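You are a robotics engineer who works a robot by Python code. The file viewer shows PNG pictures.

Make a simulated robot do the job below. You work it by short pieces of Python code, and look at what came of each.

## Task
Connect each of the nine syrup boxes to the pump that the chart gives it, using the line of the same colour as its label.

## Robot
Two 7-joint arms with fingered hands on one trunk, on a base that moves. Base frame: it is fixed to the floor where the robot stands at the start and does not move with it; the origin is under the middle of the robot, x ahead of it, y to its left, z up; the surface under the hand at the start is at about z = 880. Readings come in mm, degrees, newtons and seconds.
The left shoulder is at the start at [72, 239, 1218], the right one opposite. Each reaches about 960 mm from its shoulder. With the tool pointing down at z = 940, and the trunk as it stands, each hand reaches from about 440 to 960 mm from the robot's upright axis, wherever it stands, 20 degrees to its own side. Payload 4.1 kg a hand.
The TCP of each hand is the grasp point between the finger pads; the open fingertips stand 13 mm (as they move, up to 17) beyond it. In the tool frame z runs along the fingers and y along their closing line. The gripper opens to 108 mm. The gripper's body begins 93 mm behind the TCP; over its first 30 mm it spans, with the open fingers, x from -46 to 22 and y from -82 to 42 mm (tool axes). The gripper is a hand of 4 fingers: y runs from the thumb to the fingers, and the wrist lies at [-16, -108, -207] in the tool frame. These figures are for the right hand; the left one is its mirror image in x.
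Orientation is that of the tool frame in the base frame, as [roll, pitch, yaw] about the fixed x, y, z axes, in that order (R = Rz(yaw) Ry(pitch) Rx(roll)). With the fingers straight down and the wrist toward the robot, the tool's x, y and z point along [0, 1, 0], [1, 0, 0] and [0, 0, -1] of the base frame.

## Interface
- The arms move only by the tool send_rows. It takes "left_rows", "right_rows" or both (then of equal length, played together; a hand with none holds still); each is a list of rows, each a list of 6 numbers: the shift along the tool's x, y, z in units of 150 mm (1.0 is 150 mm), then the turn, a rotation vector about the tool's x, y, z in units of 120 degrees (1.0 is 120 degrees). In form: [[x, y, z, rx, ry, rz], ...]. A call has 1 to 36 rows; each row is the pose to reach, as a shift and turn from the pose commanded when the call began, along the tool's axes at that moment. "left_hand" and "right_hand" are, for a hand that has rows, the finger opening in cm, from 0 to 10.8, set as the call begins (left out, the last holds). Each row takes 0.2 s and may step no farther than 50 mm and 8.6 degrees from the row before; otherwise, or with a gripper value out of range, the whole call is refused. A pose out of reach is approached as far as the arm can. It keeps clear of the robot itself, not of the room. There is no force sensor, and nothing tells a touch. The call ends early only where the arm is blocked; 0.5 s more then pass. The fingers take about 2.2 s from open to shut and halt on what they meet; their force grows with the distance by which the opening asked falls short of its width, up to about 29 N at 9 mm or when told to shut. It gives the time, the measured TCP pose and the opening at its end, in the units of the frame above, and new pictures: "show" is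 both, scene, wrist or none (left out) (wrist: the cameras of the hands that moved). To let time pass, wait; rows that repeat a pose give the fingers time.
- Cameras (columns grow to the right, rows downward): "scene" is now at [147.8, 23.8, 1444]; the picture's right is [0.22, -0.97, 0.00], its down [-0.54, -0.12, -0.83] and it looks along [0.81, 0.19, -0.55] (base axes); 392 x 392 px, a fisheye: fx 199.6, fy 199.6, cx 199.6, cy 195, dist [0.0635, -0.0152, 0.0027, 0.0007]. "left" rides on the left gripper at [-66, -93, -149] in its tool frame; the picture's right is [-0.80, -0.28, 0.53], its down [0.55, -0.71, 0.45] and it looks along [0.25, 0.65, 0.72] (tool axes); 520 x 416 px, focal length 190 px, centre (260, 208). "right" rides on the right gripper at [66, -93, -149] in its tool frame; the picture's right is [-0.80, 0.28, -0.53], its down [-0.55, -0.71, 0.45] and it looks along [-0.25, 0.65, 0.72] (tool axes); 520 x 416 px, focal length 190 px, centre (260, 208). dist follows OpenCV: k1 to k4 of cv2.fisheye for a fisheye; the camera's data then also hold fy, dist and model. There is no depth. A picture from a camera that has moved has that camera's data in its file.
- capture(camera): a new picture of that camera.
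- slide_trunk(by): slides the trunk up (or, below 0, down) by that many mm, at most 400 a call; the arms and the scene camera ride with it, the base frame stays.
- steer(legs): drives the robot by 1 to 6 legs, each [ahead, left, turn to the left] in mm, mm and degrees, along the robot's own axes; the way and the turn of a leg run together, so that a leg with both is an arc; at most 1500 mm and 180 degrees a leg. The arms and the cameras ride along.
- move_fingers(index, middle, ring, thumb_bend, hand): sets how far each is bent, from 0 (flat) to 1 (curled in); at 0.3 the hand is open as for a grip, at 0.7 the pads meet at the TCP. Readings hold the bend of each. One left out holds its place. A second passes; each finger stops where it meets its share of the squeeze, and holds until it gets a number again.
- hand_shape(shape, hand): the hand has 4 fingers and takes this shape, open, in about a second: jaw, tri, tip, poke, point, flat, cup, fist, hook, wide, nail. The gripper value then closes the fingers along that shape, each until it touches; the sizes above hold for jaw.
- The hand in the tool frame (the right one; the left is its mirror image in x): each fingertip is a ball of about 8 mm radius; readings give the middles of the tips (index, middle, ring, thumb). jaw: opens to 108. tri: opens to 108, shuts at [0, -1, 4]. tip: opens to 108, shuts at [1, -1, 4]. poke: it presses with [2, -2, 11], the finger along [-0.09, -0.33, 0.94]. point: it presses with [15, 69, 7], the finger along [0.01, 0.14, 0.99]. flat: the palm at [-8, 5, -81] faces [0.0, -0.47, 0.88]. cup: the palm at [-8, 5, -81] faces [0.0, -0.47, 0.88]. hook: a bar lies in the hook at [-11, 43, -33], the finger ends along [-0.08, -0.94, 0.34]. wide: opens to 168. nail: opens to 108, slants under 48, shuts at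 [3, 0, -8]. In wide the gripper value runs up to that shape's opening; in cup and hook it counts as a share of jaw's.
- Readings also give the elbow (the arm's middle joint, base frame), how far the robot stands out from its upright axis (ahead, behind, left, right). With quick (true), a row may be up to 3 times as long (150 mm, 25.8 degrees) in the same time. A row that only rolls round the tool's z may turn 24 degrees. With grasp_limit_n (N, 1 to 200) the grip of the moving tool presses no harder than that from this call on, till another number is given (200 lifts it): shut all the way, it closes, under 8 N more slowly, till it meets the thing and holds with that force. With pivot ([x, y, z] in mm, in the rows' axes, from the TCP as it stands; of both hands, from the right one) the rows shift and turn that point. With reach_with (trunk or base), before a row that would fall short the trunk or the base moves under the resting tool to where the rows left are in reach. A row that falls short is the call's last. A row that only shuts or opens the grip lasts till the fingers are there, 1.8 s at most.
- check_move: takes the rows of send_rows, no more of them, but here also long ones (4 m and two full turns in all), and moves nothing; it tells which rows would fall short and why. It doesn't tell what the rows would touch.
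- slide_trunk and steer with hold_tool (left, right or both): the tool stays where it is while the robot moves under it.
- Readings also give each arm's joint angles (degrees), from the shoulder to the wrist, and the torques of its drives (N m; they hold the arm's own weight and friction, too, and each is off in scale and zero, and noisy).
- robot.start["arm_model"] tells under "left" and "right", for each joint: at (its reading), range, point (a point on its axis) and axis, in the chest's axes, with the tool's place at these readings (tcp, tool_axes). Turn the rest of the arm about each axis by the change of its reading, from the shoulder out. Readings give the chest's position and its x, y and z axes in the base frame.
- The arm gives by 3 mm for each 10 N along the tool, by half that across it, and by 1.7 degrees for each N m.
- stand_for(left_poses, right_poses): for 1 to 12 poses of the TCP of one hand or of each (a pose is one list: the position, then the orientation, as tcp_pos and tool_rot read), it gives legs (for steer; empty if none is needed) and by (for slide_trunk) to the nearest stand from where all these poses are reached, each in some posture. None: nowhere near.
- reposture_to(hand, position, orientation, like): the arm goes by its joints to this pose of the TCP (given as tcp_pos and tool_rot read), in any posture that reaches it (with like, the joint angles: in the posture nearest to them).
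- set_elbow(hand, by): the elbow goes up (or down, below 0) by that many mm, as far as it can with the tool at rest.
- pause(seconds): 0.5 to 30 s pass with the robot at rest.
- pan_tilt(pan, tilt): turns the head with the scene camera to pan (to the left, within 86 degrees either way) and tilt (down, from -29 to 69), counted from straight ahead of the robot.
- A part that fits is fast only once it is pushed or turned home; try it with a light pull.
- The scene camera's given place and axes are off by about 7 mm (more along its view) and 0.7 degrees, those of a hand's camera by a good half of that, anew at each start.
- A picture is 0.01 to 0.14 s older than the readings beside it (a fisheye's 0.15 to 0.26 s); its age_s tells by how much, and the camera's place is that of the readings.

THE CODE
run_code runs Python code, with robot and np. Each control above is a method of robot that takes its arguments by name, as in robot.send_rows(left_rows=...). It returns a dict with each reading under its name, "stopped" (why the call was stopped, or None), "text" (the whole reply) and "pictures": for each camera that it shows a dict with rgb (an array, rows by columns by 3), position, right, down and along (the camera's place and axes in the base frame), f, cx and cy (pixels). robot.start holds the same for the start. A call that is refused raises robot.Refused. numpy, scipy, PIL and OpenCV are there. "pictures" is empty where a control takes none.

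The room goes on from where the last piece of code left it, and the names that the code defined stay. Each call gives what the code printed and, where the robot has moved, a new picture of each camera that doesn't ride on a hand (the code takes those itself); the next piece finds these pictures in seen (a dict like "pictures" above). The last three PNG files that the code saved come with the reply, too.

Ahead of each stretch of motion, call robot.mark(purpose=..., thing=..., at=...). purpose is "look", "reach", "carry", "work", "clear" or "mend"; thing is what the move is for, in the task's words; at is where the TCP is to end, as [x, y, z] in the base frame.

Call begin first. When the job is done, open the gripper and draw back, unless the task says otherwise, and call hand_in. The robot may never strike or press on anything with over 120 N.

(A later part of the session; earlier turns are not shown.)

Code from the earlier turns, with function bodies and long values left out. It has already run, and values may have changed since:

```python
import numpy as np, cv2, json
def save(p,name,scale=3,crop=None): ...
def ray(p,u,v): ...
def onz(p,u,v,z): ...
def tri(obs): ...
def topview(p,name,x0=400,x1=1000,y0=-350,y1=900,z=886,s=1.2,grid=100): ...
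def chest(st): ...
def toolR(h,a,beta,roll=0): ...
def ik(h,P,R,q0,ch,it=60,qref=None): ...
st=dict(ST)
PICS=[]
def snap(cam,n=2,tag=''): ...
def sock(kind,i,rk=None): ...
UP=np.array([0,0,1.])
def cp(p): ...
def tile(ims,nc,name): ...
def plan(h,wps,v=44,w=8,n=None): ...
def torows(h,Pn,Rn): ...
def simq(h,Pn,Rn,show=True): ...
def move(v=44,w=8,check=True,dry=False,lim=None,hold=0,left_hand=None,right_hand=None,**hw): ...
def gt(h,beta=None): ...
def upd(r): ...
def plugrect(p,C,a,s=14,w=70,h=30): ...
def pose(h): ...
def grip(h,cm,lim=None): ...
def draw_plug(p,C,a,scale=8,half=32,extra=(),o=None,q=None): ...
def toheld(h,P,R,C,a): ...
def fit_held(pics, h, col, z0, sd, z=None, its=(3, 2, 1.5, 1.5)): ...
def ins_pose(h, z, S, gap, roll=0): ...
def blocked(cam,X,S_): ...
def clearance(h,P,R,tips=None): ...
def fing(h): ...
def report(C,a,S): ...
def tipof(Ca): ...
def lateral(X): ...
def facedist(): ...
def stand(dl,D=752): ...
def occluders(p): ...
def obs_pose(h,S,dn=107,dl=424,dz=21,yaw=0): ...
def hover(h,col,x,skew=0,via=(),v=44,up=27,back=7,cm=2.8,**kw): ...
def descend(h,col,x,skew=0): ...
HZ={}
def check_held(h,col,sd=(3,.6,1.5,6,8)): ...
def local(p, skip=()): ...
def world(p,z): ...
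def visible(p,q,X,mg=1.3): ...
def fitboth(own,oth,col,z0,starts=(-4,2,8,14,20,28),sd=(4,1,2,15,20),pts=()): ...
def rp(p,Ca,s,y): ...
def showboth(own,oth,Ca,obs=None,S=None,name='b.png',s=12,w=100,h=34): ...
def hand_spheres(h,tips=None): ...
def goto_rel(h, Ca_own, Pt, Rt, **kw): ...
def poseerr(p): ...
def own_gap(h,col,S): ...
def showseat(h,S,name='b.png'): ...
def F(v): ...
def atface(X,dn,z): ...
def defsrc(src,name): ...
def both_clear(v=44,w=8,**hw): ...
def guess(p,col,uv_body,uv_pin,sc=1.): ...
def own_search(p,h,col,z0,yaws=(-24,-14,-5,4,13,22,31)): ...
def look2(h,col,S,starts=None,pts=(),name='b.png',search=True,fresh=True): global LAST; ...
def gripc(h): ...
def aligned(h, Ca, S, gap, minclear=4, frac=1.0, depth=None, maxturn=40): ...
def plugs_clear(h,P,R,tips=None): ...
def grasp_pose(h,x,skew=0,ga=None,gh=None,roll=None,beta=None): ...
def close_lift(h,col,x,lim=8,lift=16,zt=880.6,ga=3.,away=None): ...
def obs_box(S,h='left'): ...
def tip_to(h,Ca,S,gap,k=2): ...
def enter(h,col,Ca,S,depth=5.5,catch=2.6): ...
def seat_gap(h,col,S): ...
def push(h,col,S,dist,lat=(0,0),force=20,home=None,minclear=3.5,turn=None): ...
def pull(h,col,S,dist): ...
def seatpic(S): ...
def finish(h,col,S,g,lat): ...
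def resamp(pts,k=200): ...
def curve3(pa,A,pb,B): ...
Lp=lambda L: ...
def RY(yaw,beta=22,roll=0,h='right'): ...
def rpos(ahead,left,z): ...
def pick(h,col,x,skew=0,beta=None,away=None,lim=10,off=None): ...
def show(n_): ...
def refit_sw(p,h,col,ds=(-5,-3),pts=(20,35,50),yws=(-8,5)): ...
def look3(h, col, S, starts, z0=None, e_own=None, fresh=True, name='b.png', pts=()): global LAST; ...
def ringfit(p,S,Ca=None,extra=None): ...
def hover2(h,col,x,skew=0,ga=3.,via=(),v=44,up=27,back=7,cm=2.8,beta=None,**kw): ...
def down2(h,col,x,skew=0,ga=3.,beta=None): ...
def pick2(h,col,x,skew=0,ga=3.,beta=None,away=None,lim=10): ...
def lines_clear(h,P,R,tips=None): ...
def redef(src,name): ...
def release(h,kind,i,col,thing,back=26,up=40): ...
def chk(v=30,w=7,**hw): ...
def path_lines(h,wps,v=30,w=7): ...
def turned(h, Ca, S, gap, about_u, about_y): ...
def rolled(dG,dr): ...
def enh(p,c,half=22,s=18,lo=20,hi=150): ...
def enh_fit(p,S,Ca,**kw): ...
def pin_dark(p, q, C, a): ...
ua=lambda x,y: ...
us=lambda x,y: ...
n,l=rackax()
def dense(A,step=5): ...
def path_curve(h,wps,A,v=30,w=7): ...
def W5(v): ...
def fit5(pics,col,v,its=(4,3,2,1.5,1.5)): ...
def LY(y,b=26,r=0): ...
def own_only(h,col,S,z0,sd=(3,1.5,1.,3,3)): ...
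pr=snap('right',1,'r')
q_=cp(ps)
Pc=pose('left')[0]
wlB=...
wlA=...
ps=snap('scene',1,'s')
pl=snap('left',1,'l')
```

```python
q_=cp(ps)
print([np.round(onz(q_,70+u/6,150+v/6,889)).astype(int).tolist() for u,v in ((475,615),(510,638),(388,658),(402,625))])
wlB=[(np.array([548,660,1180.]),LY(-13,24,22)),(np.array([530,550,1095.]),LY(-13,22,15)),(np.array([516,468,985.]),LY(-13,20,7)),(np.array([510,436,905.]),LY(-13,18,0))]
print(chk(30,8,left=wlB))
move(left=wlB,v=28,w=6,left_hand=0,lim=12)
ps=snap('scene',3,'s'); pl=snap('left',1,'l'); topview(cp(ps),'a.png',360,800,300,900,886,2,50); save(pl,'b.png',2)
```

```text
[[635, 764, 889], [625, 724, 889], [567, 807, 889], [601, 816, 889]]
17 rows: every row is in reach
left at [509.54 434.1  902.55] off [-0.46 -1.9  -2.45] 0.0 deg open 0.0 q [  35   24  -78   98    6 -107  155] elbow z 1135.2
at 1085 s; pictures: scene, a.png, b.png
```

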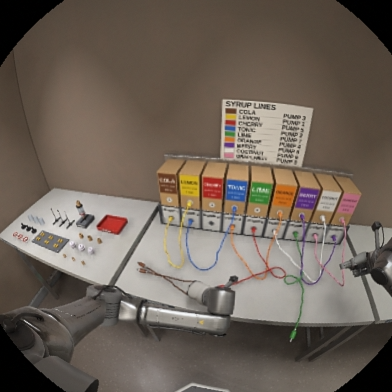

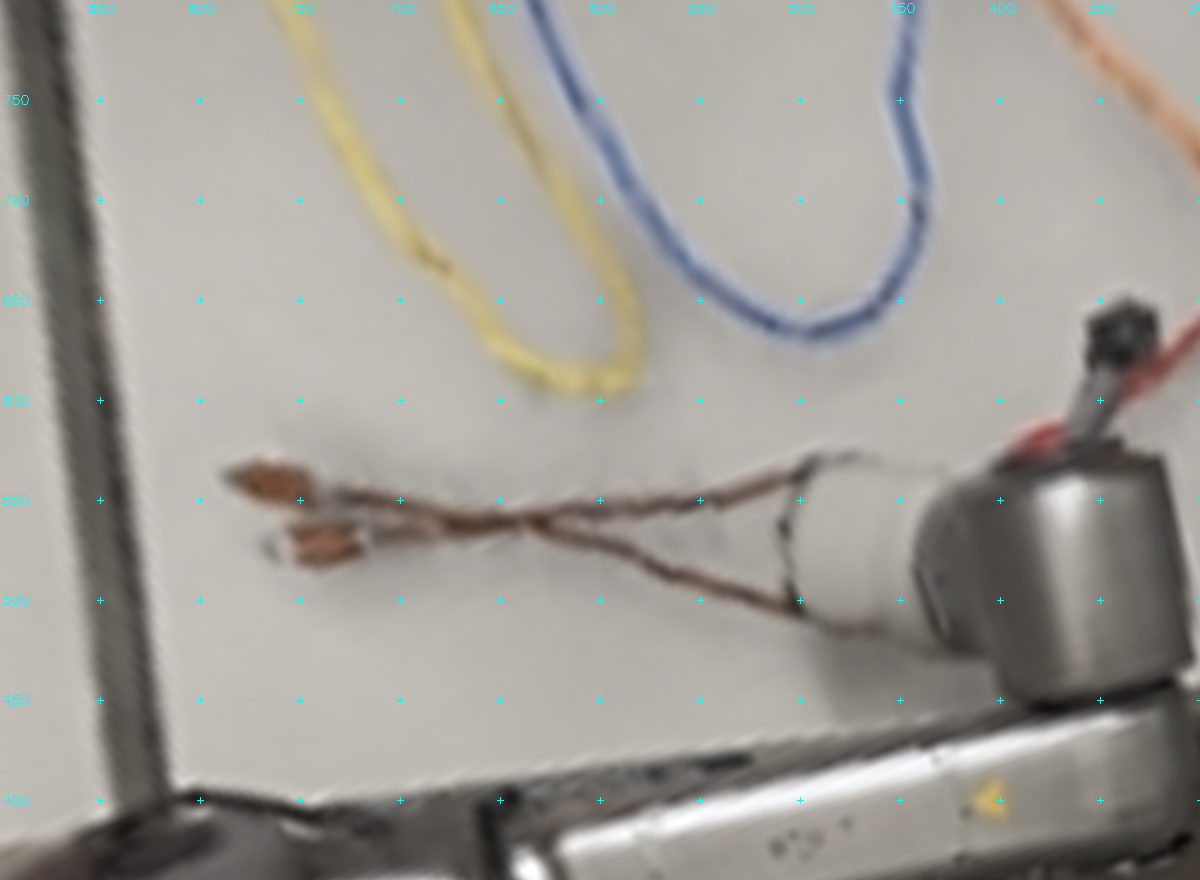

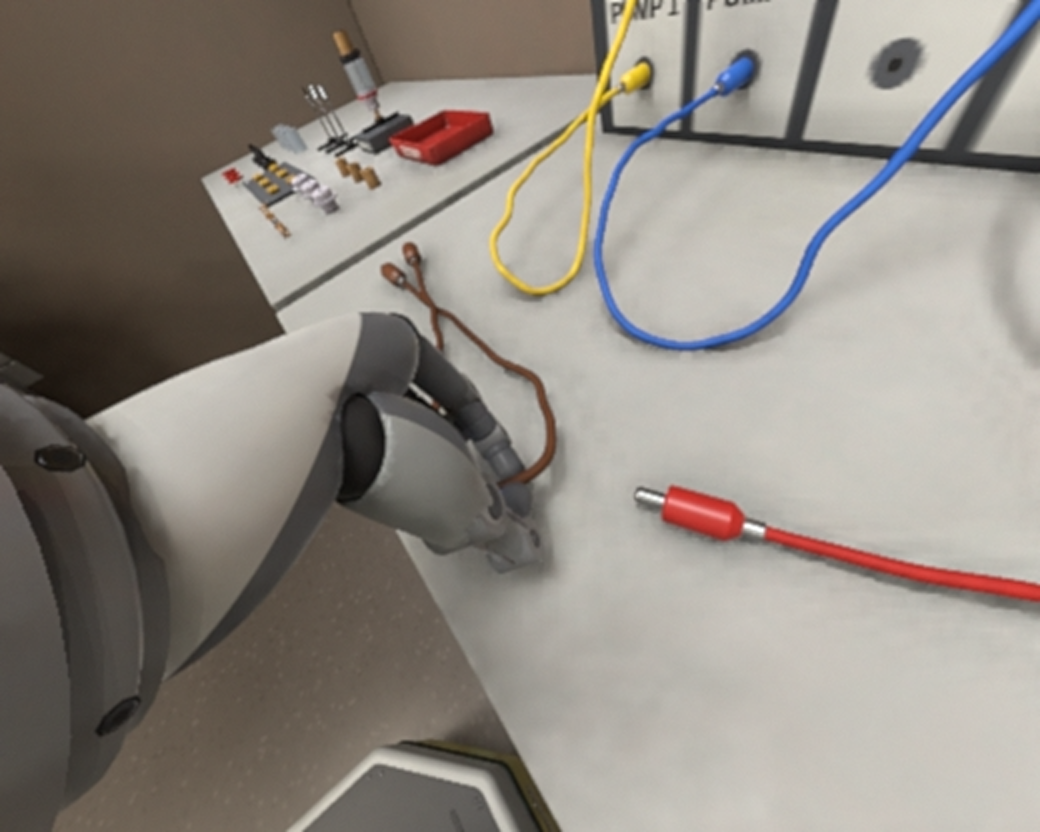

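```python
pl=snap('left',6,'l'); save(pl,'a.png',14,crop=(180,112,250,190)); ps=snap('scene',8,'s'); save(ps,'b.png',16,crop=(132,255,202,305))
```

```text
at 1085 s; pictures: a.png, b.png
```

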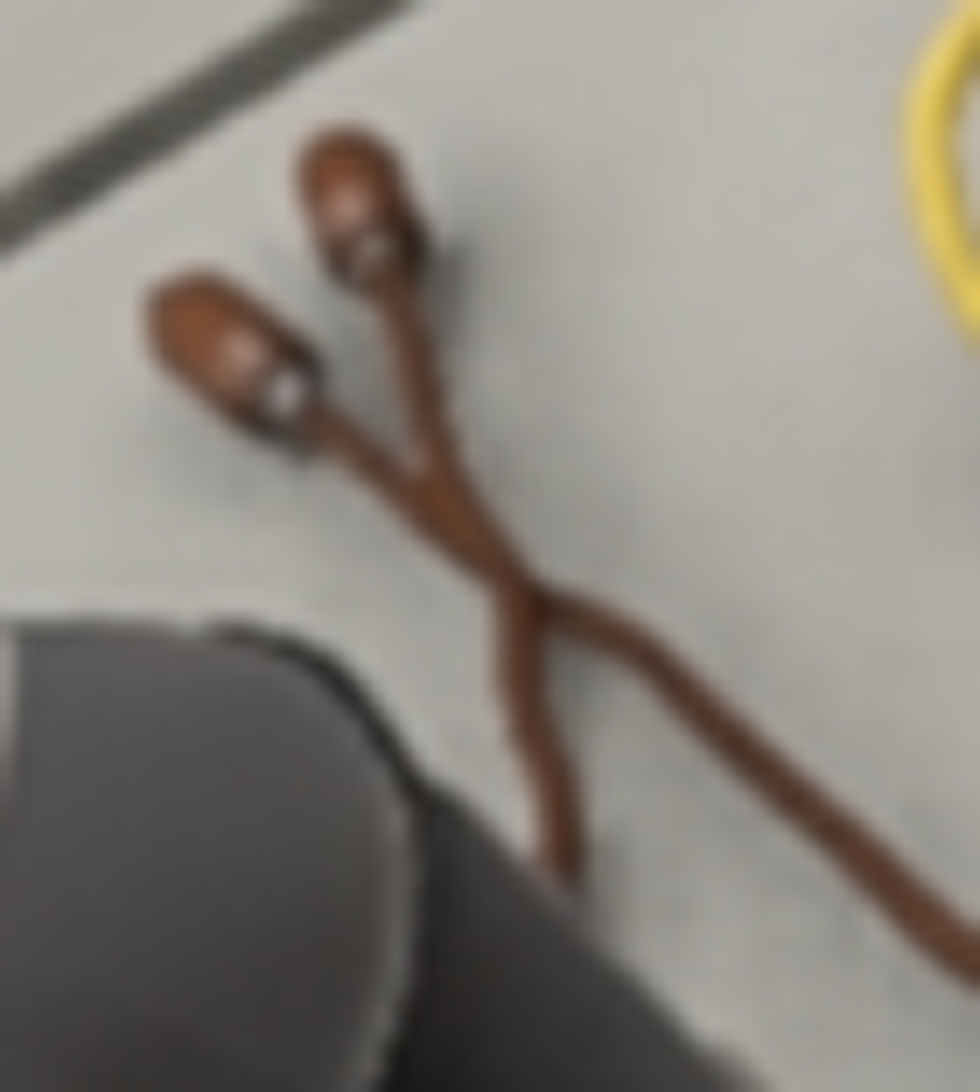

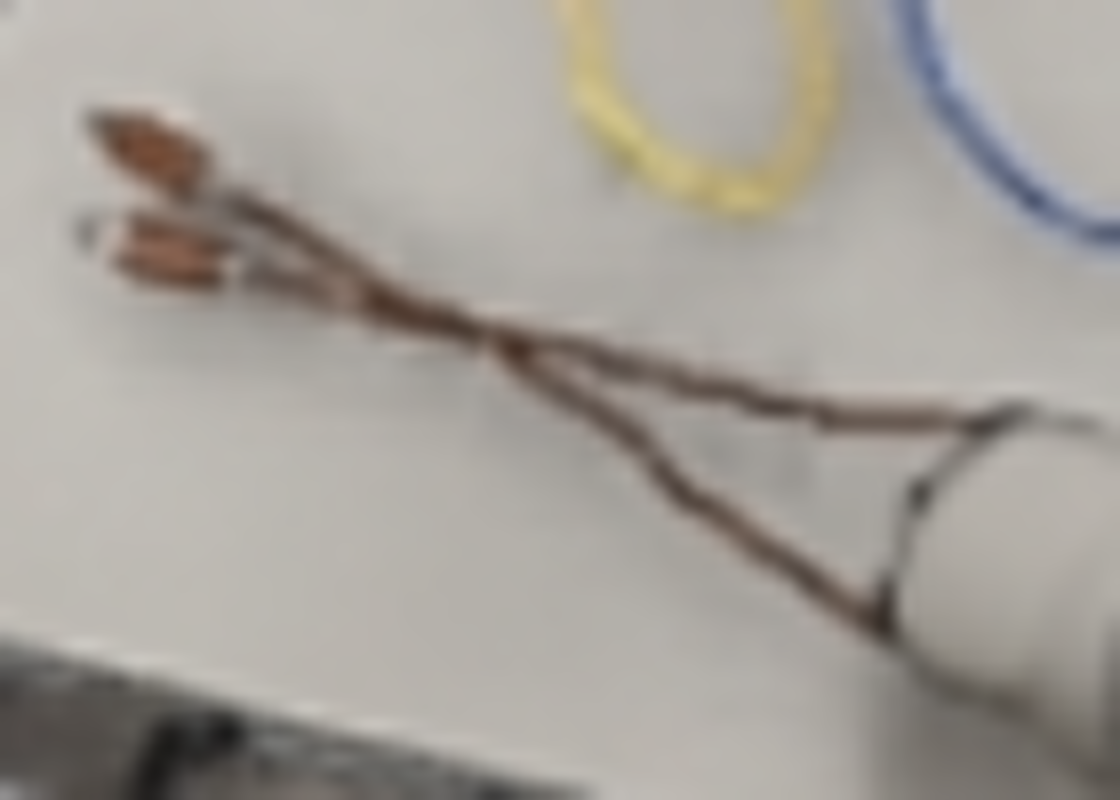

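```python
wlC=[(np.array([503,420,895.]),LY(-35,18,0)),(np.array([498,410,883.5]),LY(-55,16,0))]
print(chk(14,6,left=wlC))
move(left=wlC,v=14,w=6,left_hand=0,lim=10)
pl=snap('left',3,'l'); ps=snap('scene',3,'s'); topview(cp(ps),'a.png',360,800,300,900,886,2,50); save(pl,'b.png',2)
```

```text
9 rows: every row is in reach
left at [499.14 411.16 886.08] off [1.14 1.16 2.58] 0.4 deg open 0.0 q [ 40  35 -91 104   0 -78 134] elbow z 1179.8
at 1088 s; pictures: scene, a.png, b.png
```

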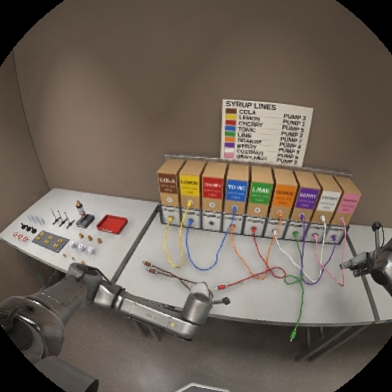

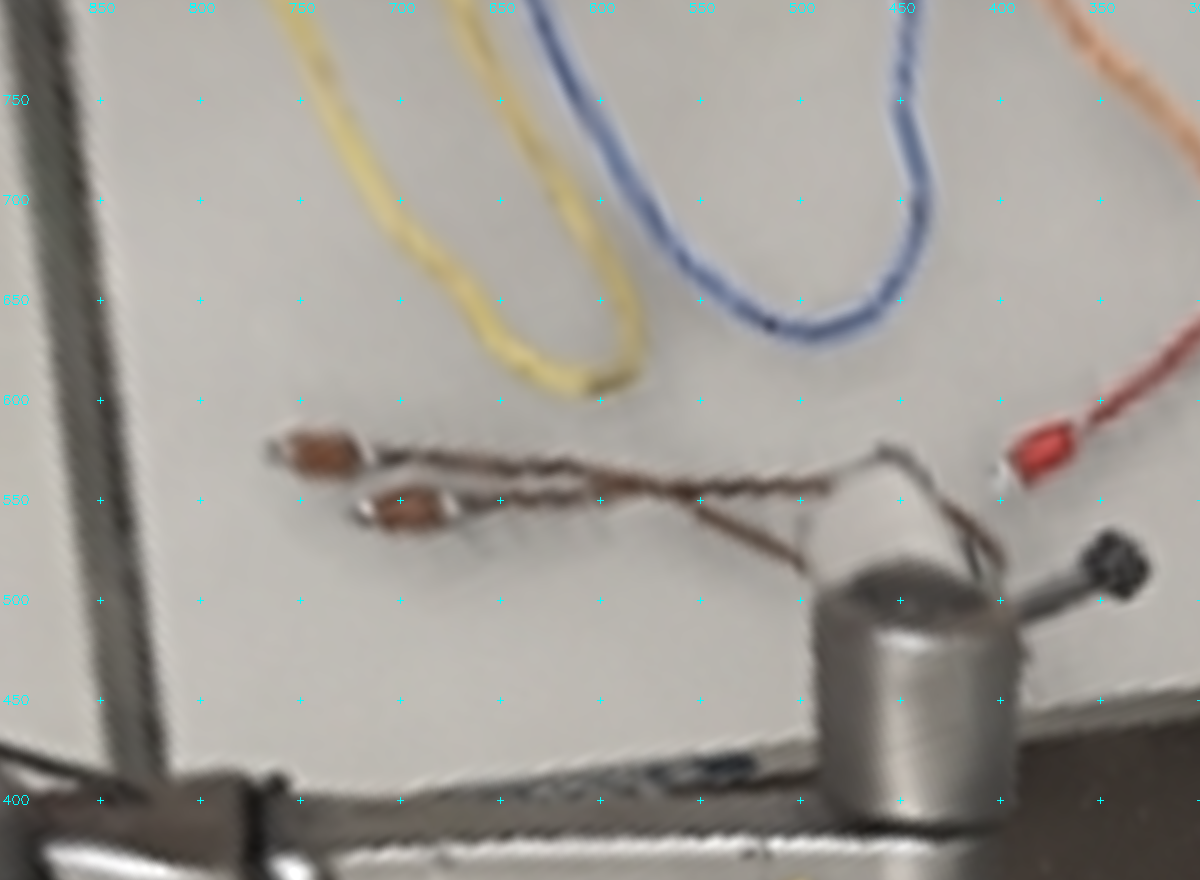

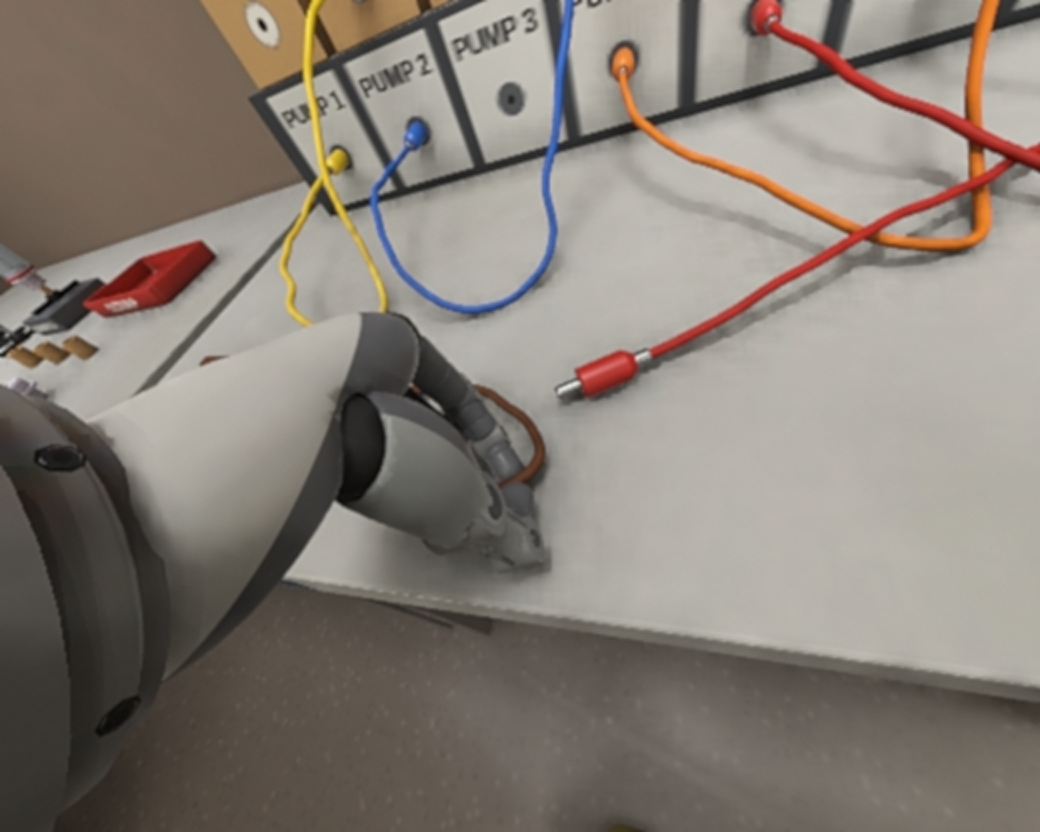

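```python
robot.mark(purpose='clear',thing='brown line',at=[560.,480.,1150.])
grip('left',1.8)
pr=snap('right',3,'r'); print(local(pr))
plh=[p_ for p_ in PICS if p_['tag']=='l' and abs(p_['st']['time_s']-1023)<1][-1]; plk=[p_ for p_ in PICS if p_['tag']=='l' and abs(p_['st']['time_s']-1054)<3][-1]; print(local(plk))
Xb,r1=tri([(cp(pr),577/2,659/2),(cp(plh),381/2,566/2),(cp(plk),710/2,476/2)]); Xp,r2=tri([(cp(pr),589/2,676/2),(cp(plh),365/2,580/2),(cp(plk),706/2,490/2)]); print(Xb,r1,Xp,r2)
d_=(Xp-Xb)/np.linalg.norm(Xp-Xb); v0=np.r_[Xb,np.degrees(np.arctan2(d_[1],d_[0])),np.degrees(np.arcsin(d_[2]))]; print(v0)
pics=[pr,plh,plk]; vg,e,obs=fit5(pics,'green',v0); print(vg,e)
tile([draw_plug(p_,*W5(vg),10,24,o=o_) for p_,o_ in zip(pics,obs)],3,'a.png')
```

```text
left opening 19.5 tips [[-2.2, 17.7, -7.2], [9.9, -4.1, -50.9], [27.2, -8.1, -60.2], [-1.0, -18.9, -8.6]] t 1088.6
0
(['P3', 'B1', 'B3', 'B5'], [-0.35, -0.3, 0.34, 0.01, -0.05, -0.04], 0.11)
[447.96  50.61 867.97] [array([-0.6, -0.9]), array([-0.1, -0.3]), array([0.3, 0.6])] [424.19  54.86 857.25] [array([-0.7, -0.4]), array([ 0.3, -0.2]), array([0.3, 0.6])]
[447.96  50.61 867.97 169.87 -23.95]
[446.91  51.61 862.45 170.52 -30.08] 0.546902766682747
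at 1089 s; pictures: scene, a.png
```

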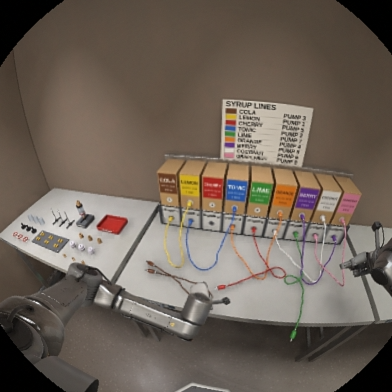

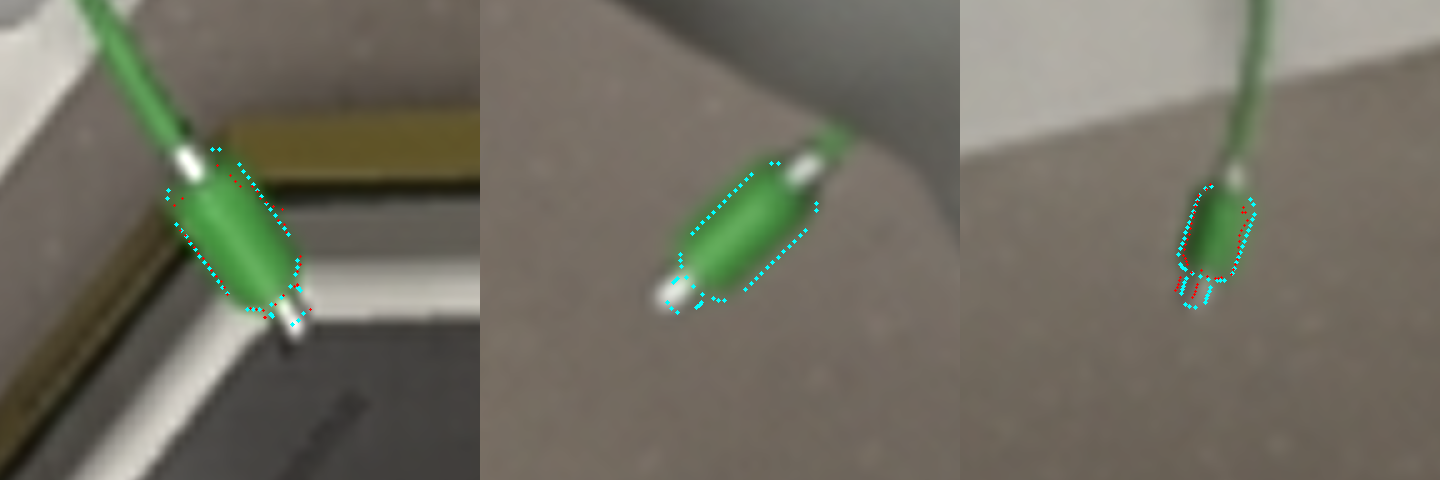

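```python
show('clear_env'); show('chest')
h='right'; col='green'; S=sock('B',5)
vg=np.array([447.3,51.2,865.5,170.5,-25.])
def airgrasp(v,ga=3.5,beta=32,up=8.8):
    C,a=W5(v); R=toolR('right',a,beta,0); at,ut=gt('right',beta); return C-R@(ga*at+up*ut),R
Pg,Rg=airgrasp(vg); c_,r_=hand_spheres(h); W_=Pg+c_@Rg.T
dface=(sock('P',5)-W_)@n; over=dface<475+r_
print(Pg,'table clear',np.round(np.sort(np.hypot(np.maximum(dface-475,0),np.maximum(W_[:,2]-880,0))-r_)[:4],1))
zi=np.array([4,0,8.5,-6,0.]); Pi,Ri=ins_pose(h,zi,S,15,58)
c0,C0=chest(st)
for dx,dl in ((0,0),(80,100),(100,130),(130,130),(150,130),(196,130)):
    ch=(c0+C0[:,0]*dx*[1,1,0]+C0[:,1]*dl*[1,1,0],C0)
    qa,e1,er1,_=ik(h,Pg,Rg,np.array([20,50,-60,110,20,-50,-20.]),ch,it=80); qb,e2,er2,_=ik(h,Pi+n*30,Ri,np.array([23,32,5,81,50,-80,125.]),ch,it=80)
    print(dx,dl,np.round(qa).astype(int),round(e1),np.round(qb).astype(int),round(e2))
```

```text
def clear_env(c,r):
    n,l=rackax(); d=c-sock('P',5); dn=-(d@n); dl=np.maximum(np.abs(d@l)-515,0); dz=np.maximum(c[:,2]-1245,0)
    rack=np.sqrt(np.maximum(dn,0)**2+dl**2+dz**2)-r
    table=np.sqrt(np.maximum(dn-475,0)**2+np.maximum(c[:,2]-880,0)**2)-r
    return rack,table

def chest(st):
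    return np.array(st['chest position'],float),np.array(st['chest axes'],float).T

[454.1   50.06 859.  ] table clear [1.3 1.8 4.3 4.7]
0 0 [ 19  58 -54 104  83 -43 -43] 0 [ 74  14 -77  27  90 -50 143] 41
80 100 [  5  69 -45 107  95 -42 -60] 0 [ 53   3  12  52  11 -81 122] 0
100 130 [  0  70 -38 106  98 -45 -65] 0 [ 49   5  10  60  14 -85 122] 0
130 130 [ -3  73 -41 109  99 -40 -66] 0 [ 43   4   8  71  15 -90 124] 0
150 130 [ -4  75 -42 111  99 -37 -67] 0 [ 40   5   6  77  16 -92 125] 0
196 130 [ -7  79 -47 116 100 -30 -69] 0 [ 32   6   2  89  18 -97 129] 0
at 1089 s; pictures: none, as the robot has not moved
```

```python
c_,C_=chest(st); fw=C_[:,0].copy(); fw[2]=0; fw/=np.linalg.norm(fw); lf=np.array([-fw[1],fw[0],0]); B0=np.r_[st['robot x, y, heading'][:2],0]
Pg,Rg=airgrasp(vg,beta=28); print(clearance(h,Pg,Rg)); upg=Rg@gt(h,28)[1]; disp=fw*130+lf*130
Po,Ro=obs_pose('left',S,dn=107,dl=205,dz=-30); print(Po,lines_clear('left',Po,Ro),plugs_clear('left',Po,Ro))
Phv=Pg+upg*45+UP*55-disp
wr=[(np.array([500,-50,1080.]),RY(95,22,15)),(Phv,Rg)]
P_,R_=pose('left'); Plt=Po-n*130+UP*120-disp
wl=[(P_+UP*40,R_),(Plt,Ro)]
print(Phv,Plt,chk(40,8,right=wr,left=wl)); both_clear(40,8,right=wr,left=wl); print(np.round(simq('right',*plan('right',wr,40,8),show=False)),np.round(simq('left',*plan('left',wl,40,8),show=False)))
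```

```text
(np.float64(446.7), np.float64(3.5))
[ 792.44  493.43 1029.42] {} {}
[322.46 -91.91 954.79] [ 550.71  331.08 1149.42] 20 rows: every row is in reach
arms, rack, table, plugs: [[357, 351, 348, 347, 347, 350, 355, 358, 358, 358, 358, 358, 358, 358, 357, 357, 357, 357, 357, 356], [352, 357, 363, 361, 358, 355, 352, 349, 346, 344, 341, 338, 336, 333, 330, 326, 322, 318, 315, 313], [14, 29, 44, 58, 72, 86, 100, 114, 128, 141, 155, 163, 156, 151, 149, 151, 154, 158, 165, 168], [315, 319, 324, 322, 320, 317, 315, 309, 305, 301, 297, 294, 293, 292, 292, 292, 294, 297, 300, 301]]
[-10.  89. -36. 127.  98. -30. -59.] [ 53.  39. -63. 123.  32. -75.  80.]
at 1089 s; pictures: scene
```

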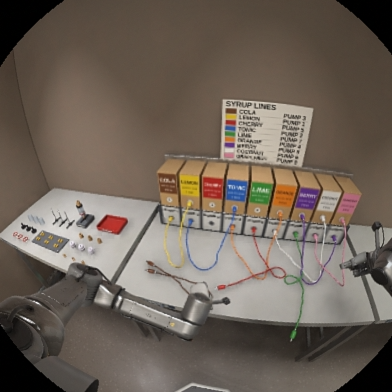

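```python
robot.mark(purpose='reach',thing="green line's hanging plug",at=F(Pg))
move(right=wr,left=wl,v=40,w=8,right_hand=3.0)
stand(130,D=820)
pr=snap('right',1,'over green'); pl=snap('left',1,'l'); ps=snap('scene',3,'s'); print(pose('right')[0],pose('left')[0])
save(pr,'a.png',2); save(pl,'b.png',2); topview(cp(ps),'c.png',360,800,-50,900,886,1.6,50)
```

```text
right at [323.17 -89.63 954.92] off [0.7  2.28 0.13] 0.1 deg open 30.9 q [-22  78 -18 127  91 -43 -56] elbow z 1339.5
left at [ 549.93  329.89 1147.  ] off [-0.77 -1.19 -2.42] 0.3 deg open 19.2 q [ 70  47 -86 125  31 -62  98] elbow z 1376.1
base [92.9, 418.4, 7.0] face 810 t 1096.0
[435.86  58.73 953.9 ] [ 663.08  479.38 1146.71]
at 1096 s; pictures: scene, a.png, b.png, c.png
```

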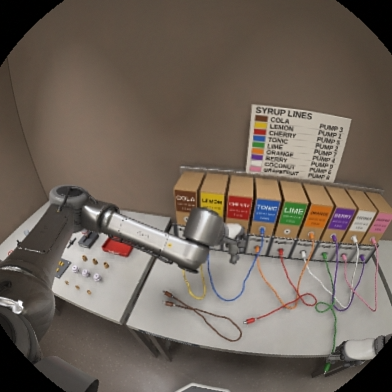

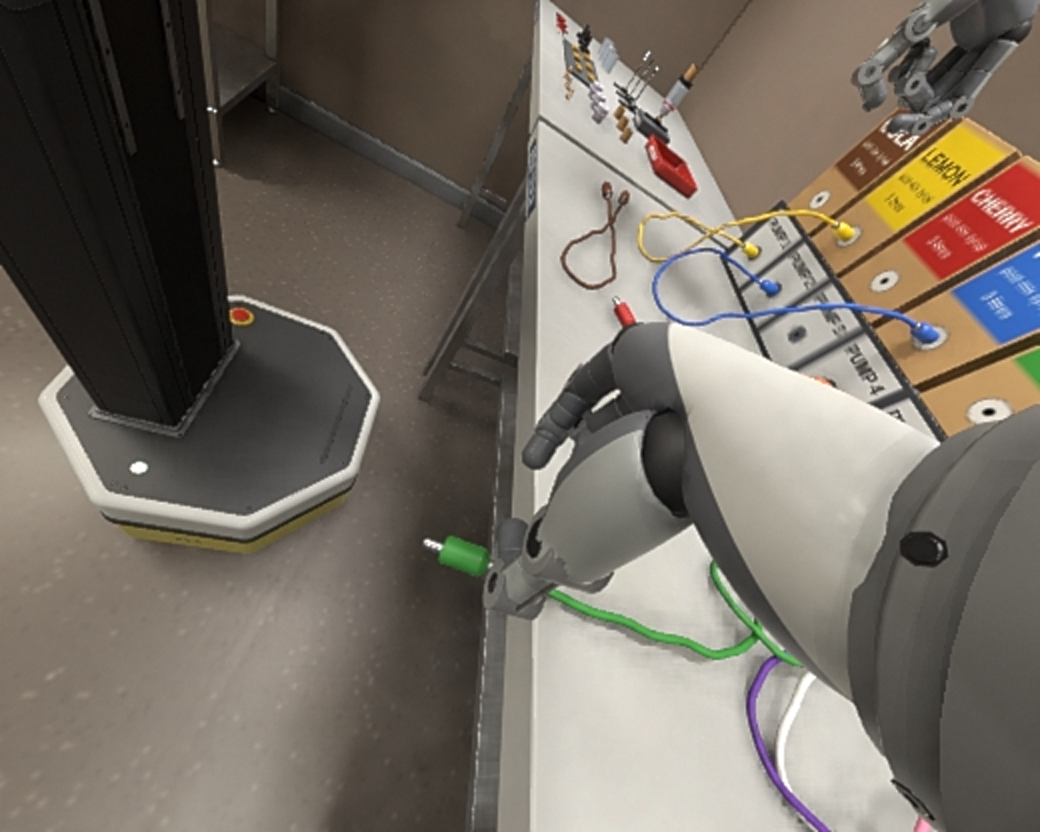

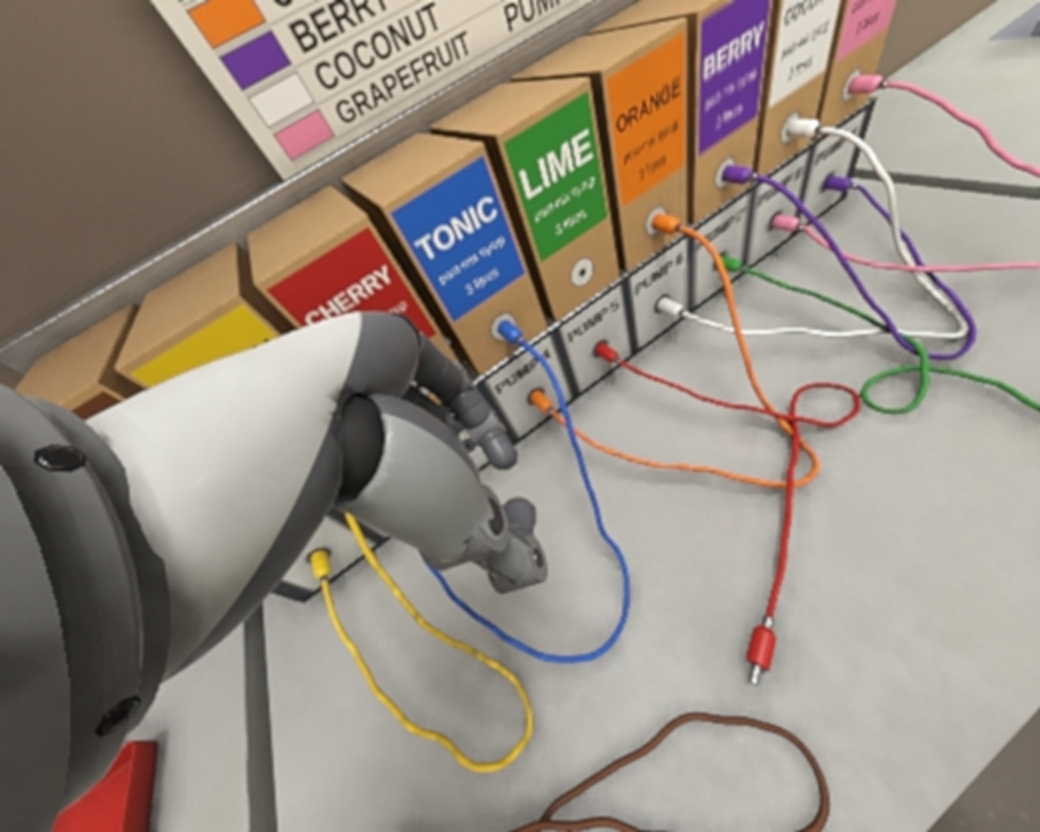

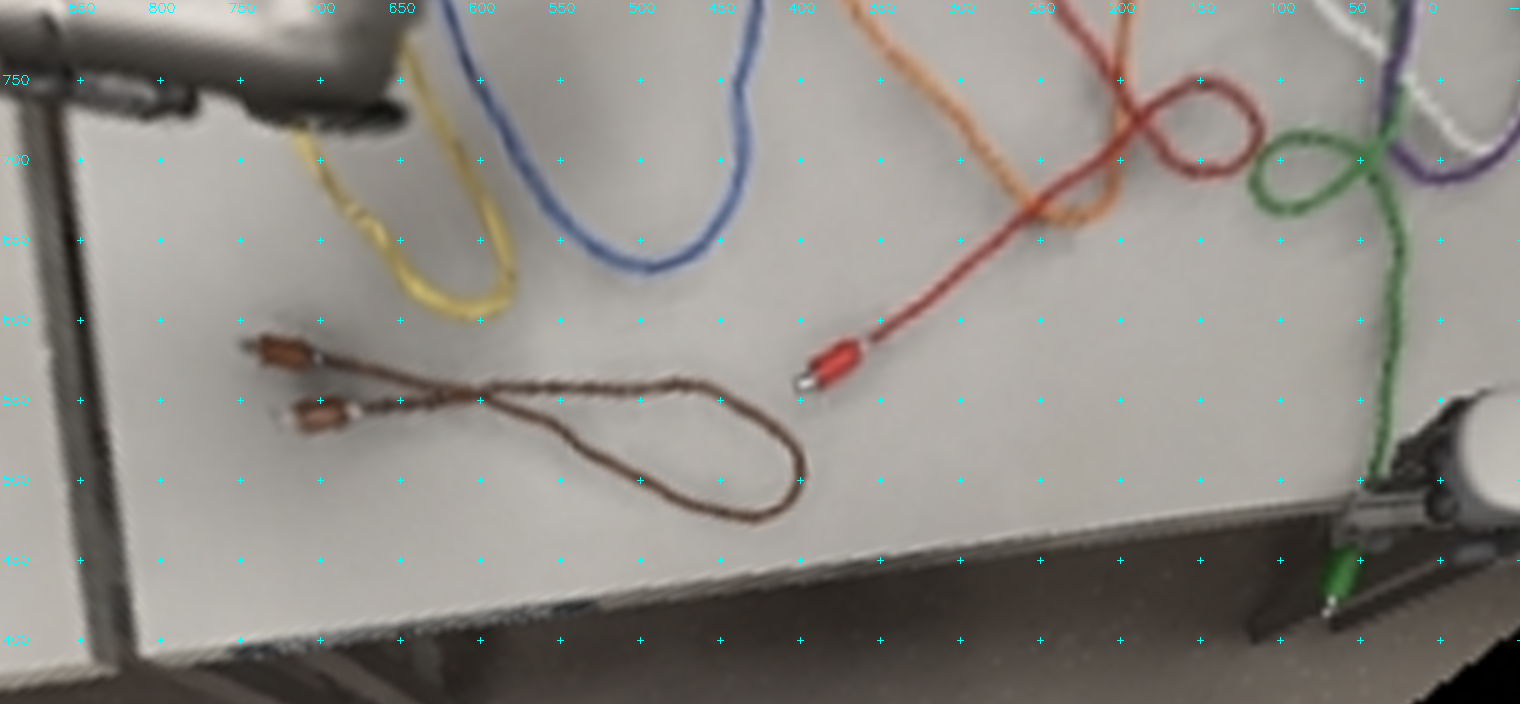

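```python
prA=pr; pr_old=[p_ for p_ in PICS if p_['tag']=='r'][-1]
v1,e,obs=fit5([prA,pr_old],'green',vg); print(v1,e)
Xs,rr=tri([(cp(prA),463/2,555/2),(cp(pr_old),577/2,659/2)]); print(Xs,rr)
Pg,Rg=airgrasp(v1,beta=28); upg=Rg@gt(h,28)[1]; print(Pg,clearance(h,Pg,Rg))
move(right=[(Pg+upg*45+UP*8,Rg),(Pg+upg*22,Rg)],v=20,w=5)
prB=snap('right',1,'over green'); ps=snap('scene',4,'s')
v2,e,obs=fit5([prB,prA,pr_old],'green',v1); print(v2,e,toheld(h,*pose(h),*W5(v2)))
v3,e,obs3=fit5([prB,prA],'green',v1); print(v3,e)
tile([draw_plug(p_,*W5(v2),8,36,o=o_) for p_,o_ in zip([prB,prA,pr_old],obs)],3,'a.png'); save(ps,'b.png',12,crop=(310,330,380,390))
```

```text
[444.74  50.7  867.27 158.51 -50.72] 0.4369993970196123
[445.11  51.41 865.07] [array([-0.,  0.]), array([-0.,  0.])]
[453.14  47.39 864.4 ] (np.float64(471.5), np.float64(5.9))
right at [438.79  52.66 878.73] off [ 1.5  -0.97  0.4 ] 0.2 deg open 30.9 q [-36  54 -17 124  42 -26 -48] elbow z 1233.4
[445.09  50.97 867.19 161.16 -42.62] 0.47936435616385775 [  5.66   0.77 -11.96  -1.85  11.99]
[444.84  51.63 865.23 166.53 -28.31] 0.3718944717788048
at 1098 s; pictures: scene, a.png, b.png
```

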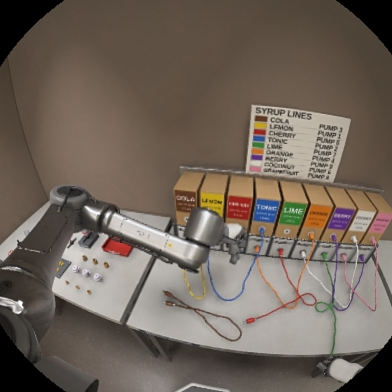

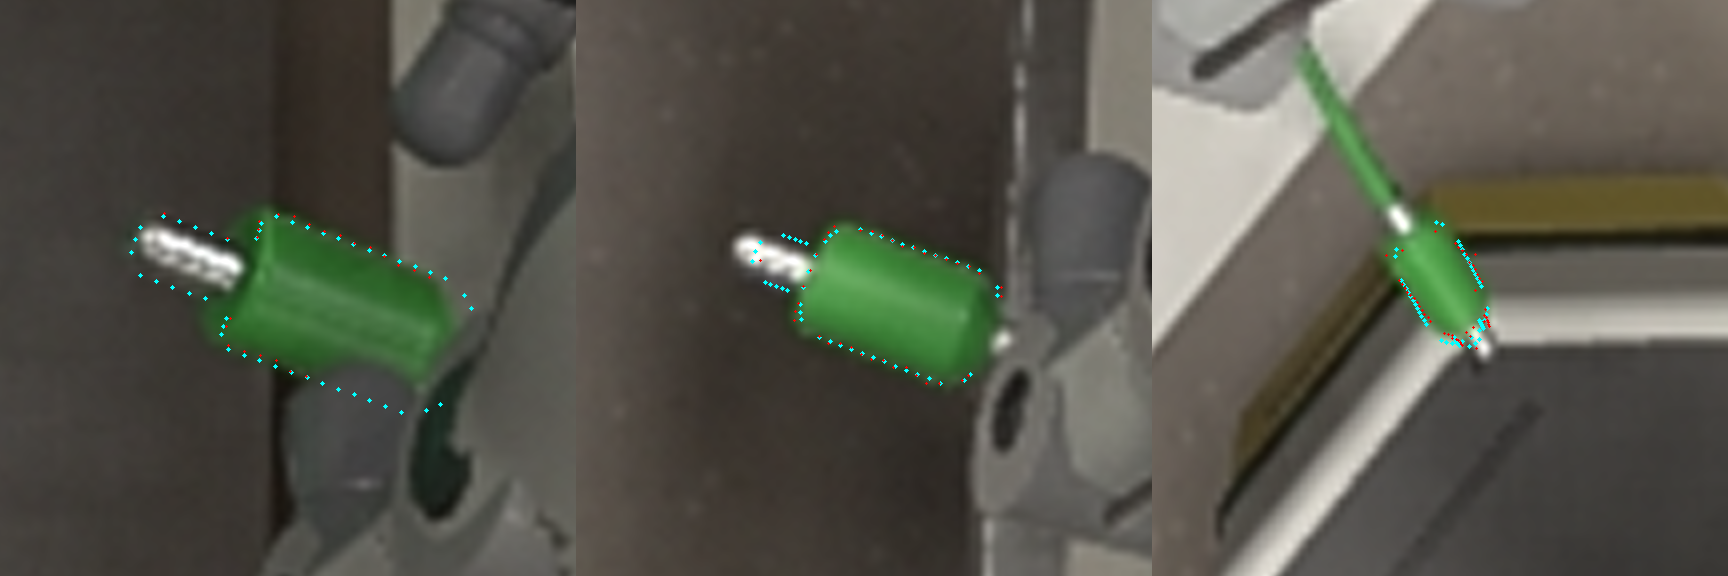

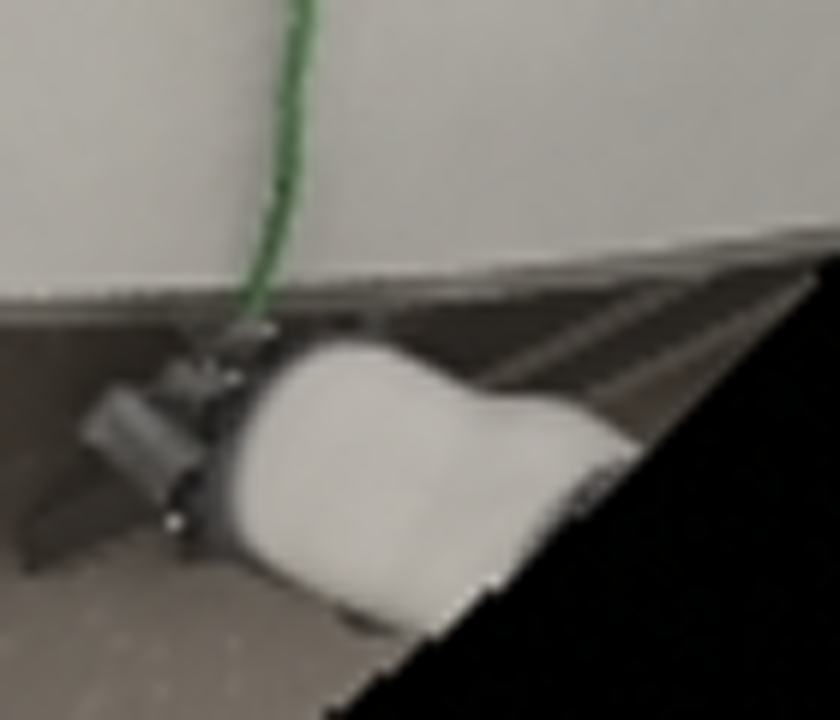

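```python
v4,e,obs=fit5([prB,prA],'green',[444.9,51.6,865.3,168,-24],its=(2,1.5,1.5)); print(v4,e)
cand=[]
for pt in (-30,-24,-18):
    for yw in (166,171):
        v_=np.array([444.9,51.6,865.3,yw,pt]); cand.append(v_)
C,a=W5(v4); ims=[]
for p_ in (prB,prA,pr_old):
    ims.append(plugrect(p_,C,a,s=8,w=80,h=30))
tile(ims,1,'a.png')
```

```text
[444.62  51.53 865.48 167.51 -26.18] 0.3656108728732029
at 1098 s; pictures: a.png
```

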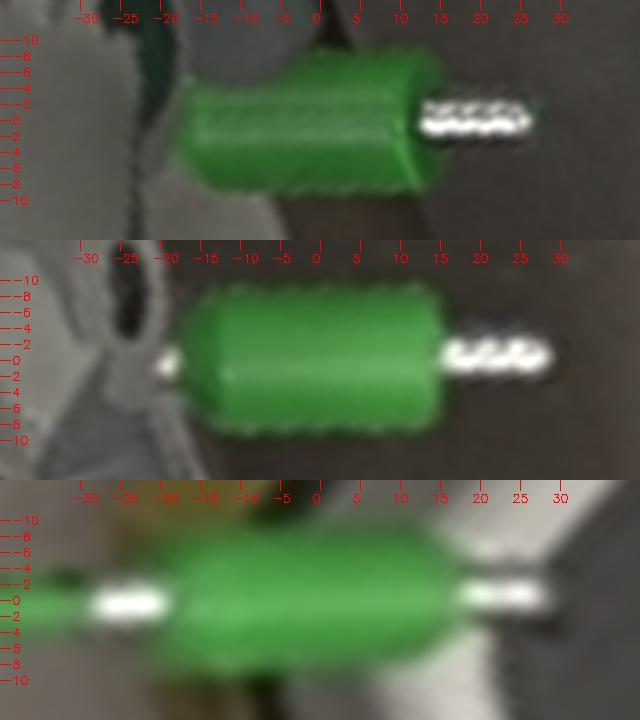

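```python
Pg,Rg=airgrasp(v4,ga=4,beta=29); upg=Rg@gt(h,29)[1]; print(Pg,clearance(h,Pg,Rg))
move(right=[(Pg+upg*15,Rg),(Pg,Rg)],v=9,w=5)
prC=snap('right',1,'at green')
v5_,e,obs=fit5([prC,prB,prA],'green',v4,its=(2,1.5,1.5)); z_pre=toheld(h,*pose(h),*W5(v5_)); print(v5_,e,z_pre,fing(h))
tile([draw_plug(prC,*W5(v5_),8,40,o=obs[0])],1,'a.png')
```

```text
[451.91  49.92 859.35] (np.float64(448.7), np.float64(3.9))
right at [450.74  50.9  860.35] off [-1.17  0.98  1.  ] 0.4 deg open 31.0 q [-13  69 -30 113  90 -39 -63] elbow z 1273.1
[444.36  51.35 866.58 170.19 -22.22] 0.41274533384726975 [ 2.46 -0.94  8.53 -2.86  7.1 ] t 1099.8 open 31.0 idx [1.0, 22.9, -7.3] th [-0.3, -22.8, -9.2] mid z -51.1
at 1100 s; pictures: scene, a.png
```

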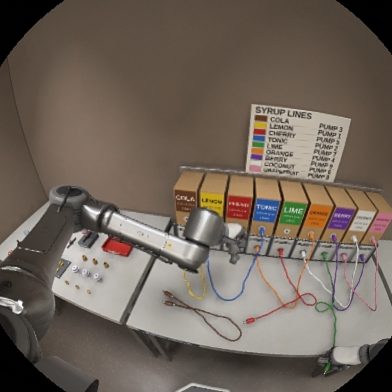

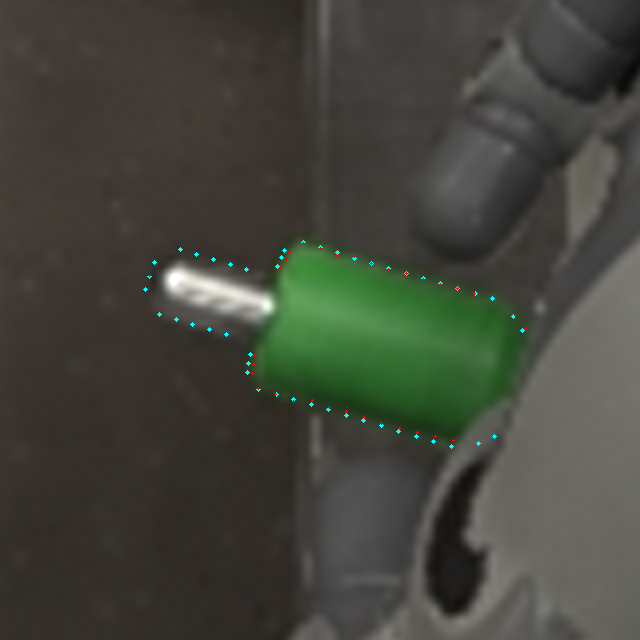

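```python
P_,R_=pose(h); at,ut=gt(h); d=R_@(-at*1.0-ut*.4)
upd(robot.send_rows(right_rows=torows(h,[P_+d]*6,[R_]*6),right_hand=0,grasp_limit_n=6)); print(pose(h)[0],fing(h))
p0=snap(h,1,'grip green'); z_pre=toheld(h,*pose(h),*W5(v5_))
zg,e,obs,Ca=fit_held([p0],h,col,z_pre,np.array([3,1.5,1.,9,4]),its=(4,3,2,1.5,1.5)); print(z_pre,zg,e); HZ[h]=zg
tile([draw_plug(p0,*Ca,8,34,o=obs[0],q=obs[0]['q'])],1,'a.png')
```

```text
[452.56  49.95 860.63] t 1101.5 open 14.6 idx [2.8, 12.4, -8.4] th [1.8, -15.8, -9.2] mid z -57.4
[ 4.3  -0.41  9.26 -2.81  7.21] [ 2.89 -2.96  8.39 -1.92  4.04] 0.2759772080162641
at 1101 s; pictures: scene, a.png
```

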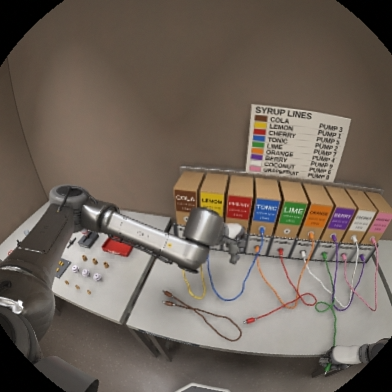

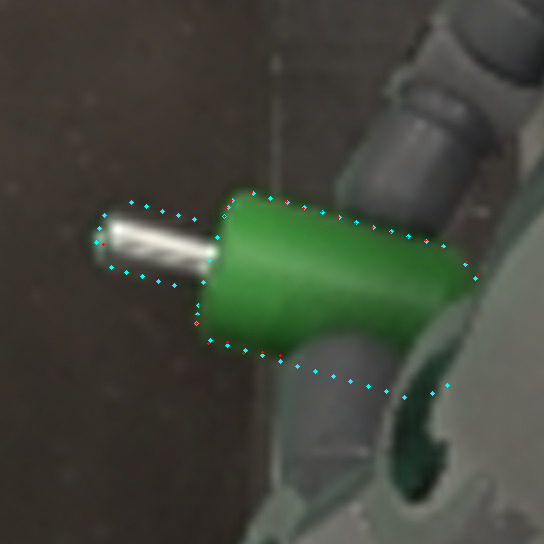

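```python
def RP(yaw,pitch,roll=0,beta=32): return toolR('right',W5([0,0,0,yaw,pitch])[1],beta,roll)
zi=HZ[h].copy(); zi[1]=-1.5; zi[2]=7.5; zi[3]=-5; zi[4]=3
for roll in (50,58,64):
    Pi,Ri=ins_pose(h,zi,S,15,roll); print(roll,Pi,clearance(h,Pi+n*30,Ri),lines_clear(h,Pi,Ri),lines_clear(h,Pi+n*30,Ri),plugs_clear(h,Pi+n*30,Ri))
Pi,Ri=ins_pose(h,zi,S,15,56)
wr=[(np.array([455,75,925.]),RP(155,-12)),(np.array([500,150,990.]),RP(120,0,5)),(np.array([590,230,1040.]),RP(75,0,22)),(np.array([710,283,1066.]),RP(30,0,45)),(Pi-n*55+UP*4,Ri),(Pi,Ri)]
wl=[(Po-n*25+UP*60,Ro),(Po,Ro)]
print(chk(30,7,right=wr,left=wl)); both_clear(30,7,right=wr,left=wl); print(path_lines(h,wr),path_lines('left',wl)); print(np.round(simq(h,*plan(h,wr,30,7),show=False)))
```

```text
50 [ 879.4   303.11 1053.76] (np.float64(6.8), np.float64(153.3)) {'B6': 37.6} {'B6': 30.9} {'B6': 33.2}
58 [ 879.3   303.85 1054.49] (np.float64(6.8), np.float64(149.0)) {'B6': 29.2} {'B6': 22.0} {'B6': 26.5}
64 [ 879.23  304.33 1055.1 ] (np.float64(6.8), np.float64(146.0)) {'B6': 23.4} {'B6': 16.1} {'B6': 21.9}
30 rows: every row is in reach
arms, rack, table, plugs: [[355, 355, 356, 356, 356, 356, 356, 356, 356, 347, 337, 326, 315, 292, 271, 251, 239, 232, 226, 223, 219, 208, 197, 189, 183, 173, 167, 164, 164, 165], [179, 174, 168, 163, 157, 152, 146, 141, 135, 130, 125, 119, 114, 108, 103, 98, 93, 89, 84, 80, 76, 73, 69, 66, 63, 61, 58, 56, 47, 37], [12, 21, 37, 52, 63, 75, 86, 98, 108, 116, 123, 129, 135, 142, 148, 154, 158, 160, 161, 163, 164, 166, 167, 166, 162, 159, 156, 153, 151, 149], [195, 190, 184, 178, 173, 167, 162, 156, 151, 145, 140, 135, 130, 125, 120, 115, 110, 105, 101, 97, 93, 89, 86, 83, 81, 79, 77, 71, 50, 44]]
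{'B6': 31.3} {}
[ 37.  15.  -9.  81.  29. -91. 134.]
at 1101 s; pictures: scene
```

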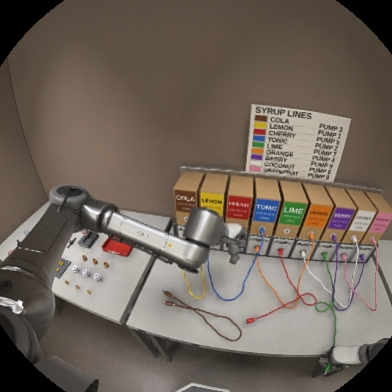

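```python
robot.mark(purpose='carry',thing='green line to the lime box',at=F(Pi))
move(right=wr[:4],left=wl,v=30,w=7.5,right_hand=0,lim=14); print(fing(h))
pr=snap('right',1,'r'); pl=snap('left',1,'l'); ps=snap('scene',3,'s')
save(pr,'a.png',2); save(pl,'b.png',2); save(ps,'c.png',6,crop=(220,200,392,380))
```

```text
right at [ 707.36  285.25 1064.24] off [-2.64  2.25 -1.76] 0.4 deg open 12.1 q [ 18  32 -21 120  37 -94 129] elbow z 1119.8
left at [ 792.15  492.76 1030.23] off [-0.29 -0.67  0.82] 0.3 deg open 19.2 q [ 66  35 -88  90  33 -41  86] elbow z 1316.1
t 1106.4 open 12.1 idx [2.1, 12.1, -7.8] th [1.1, -13.8, -8.8] mid z -64.3
at 1111 s; pictures: scene, a.png, b.png, c.png
```

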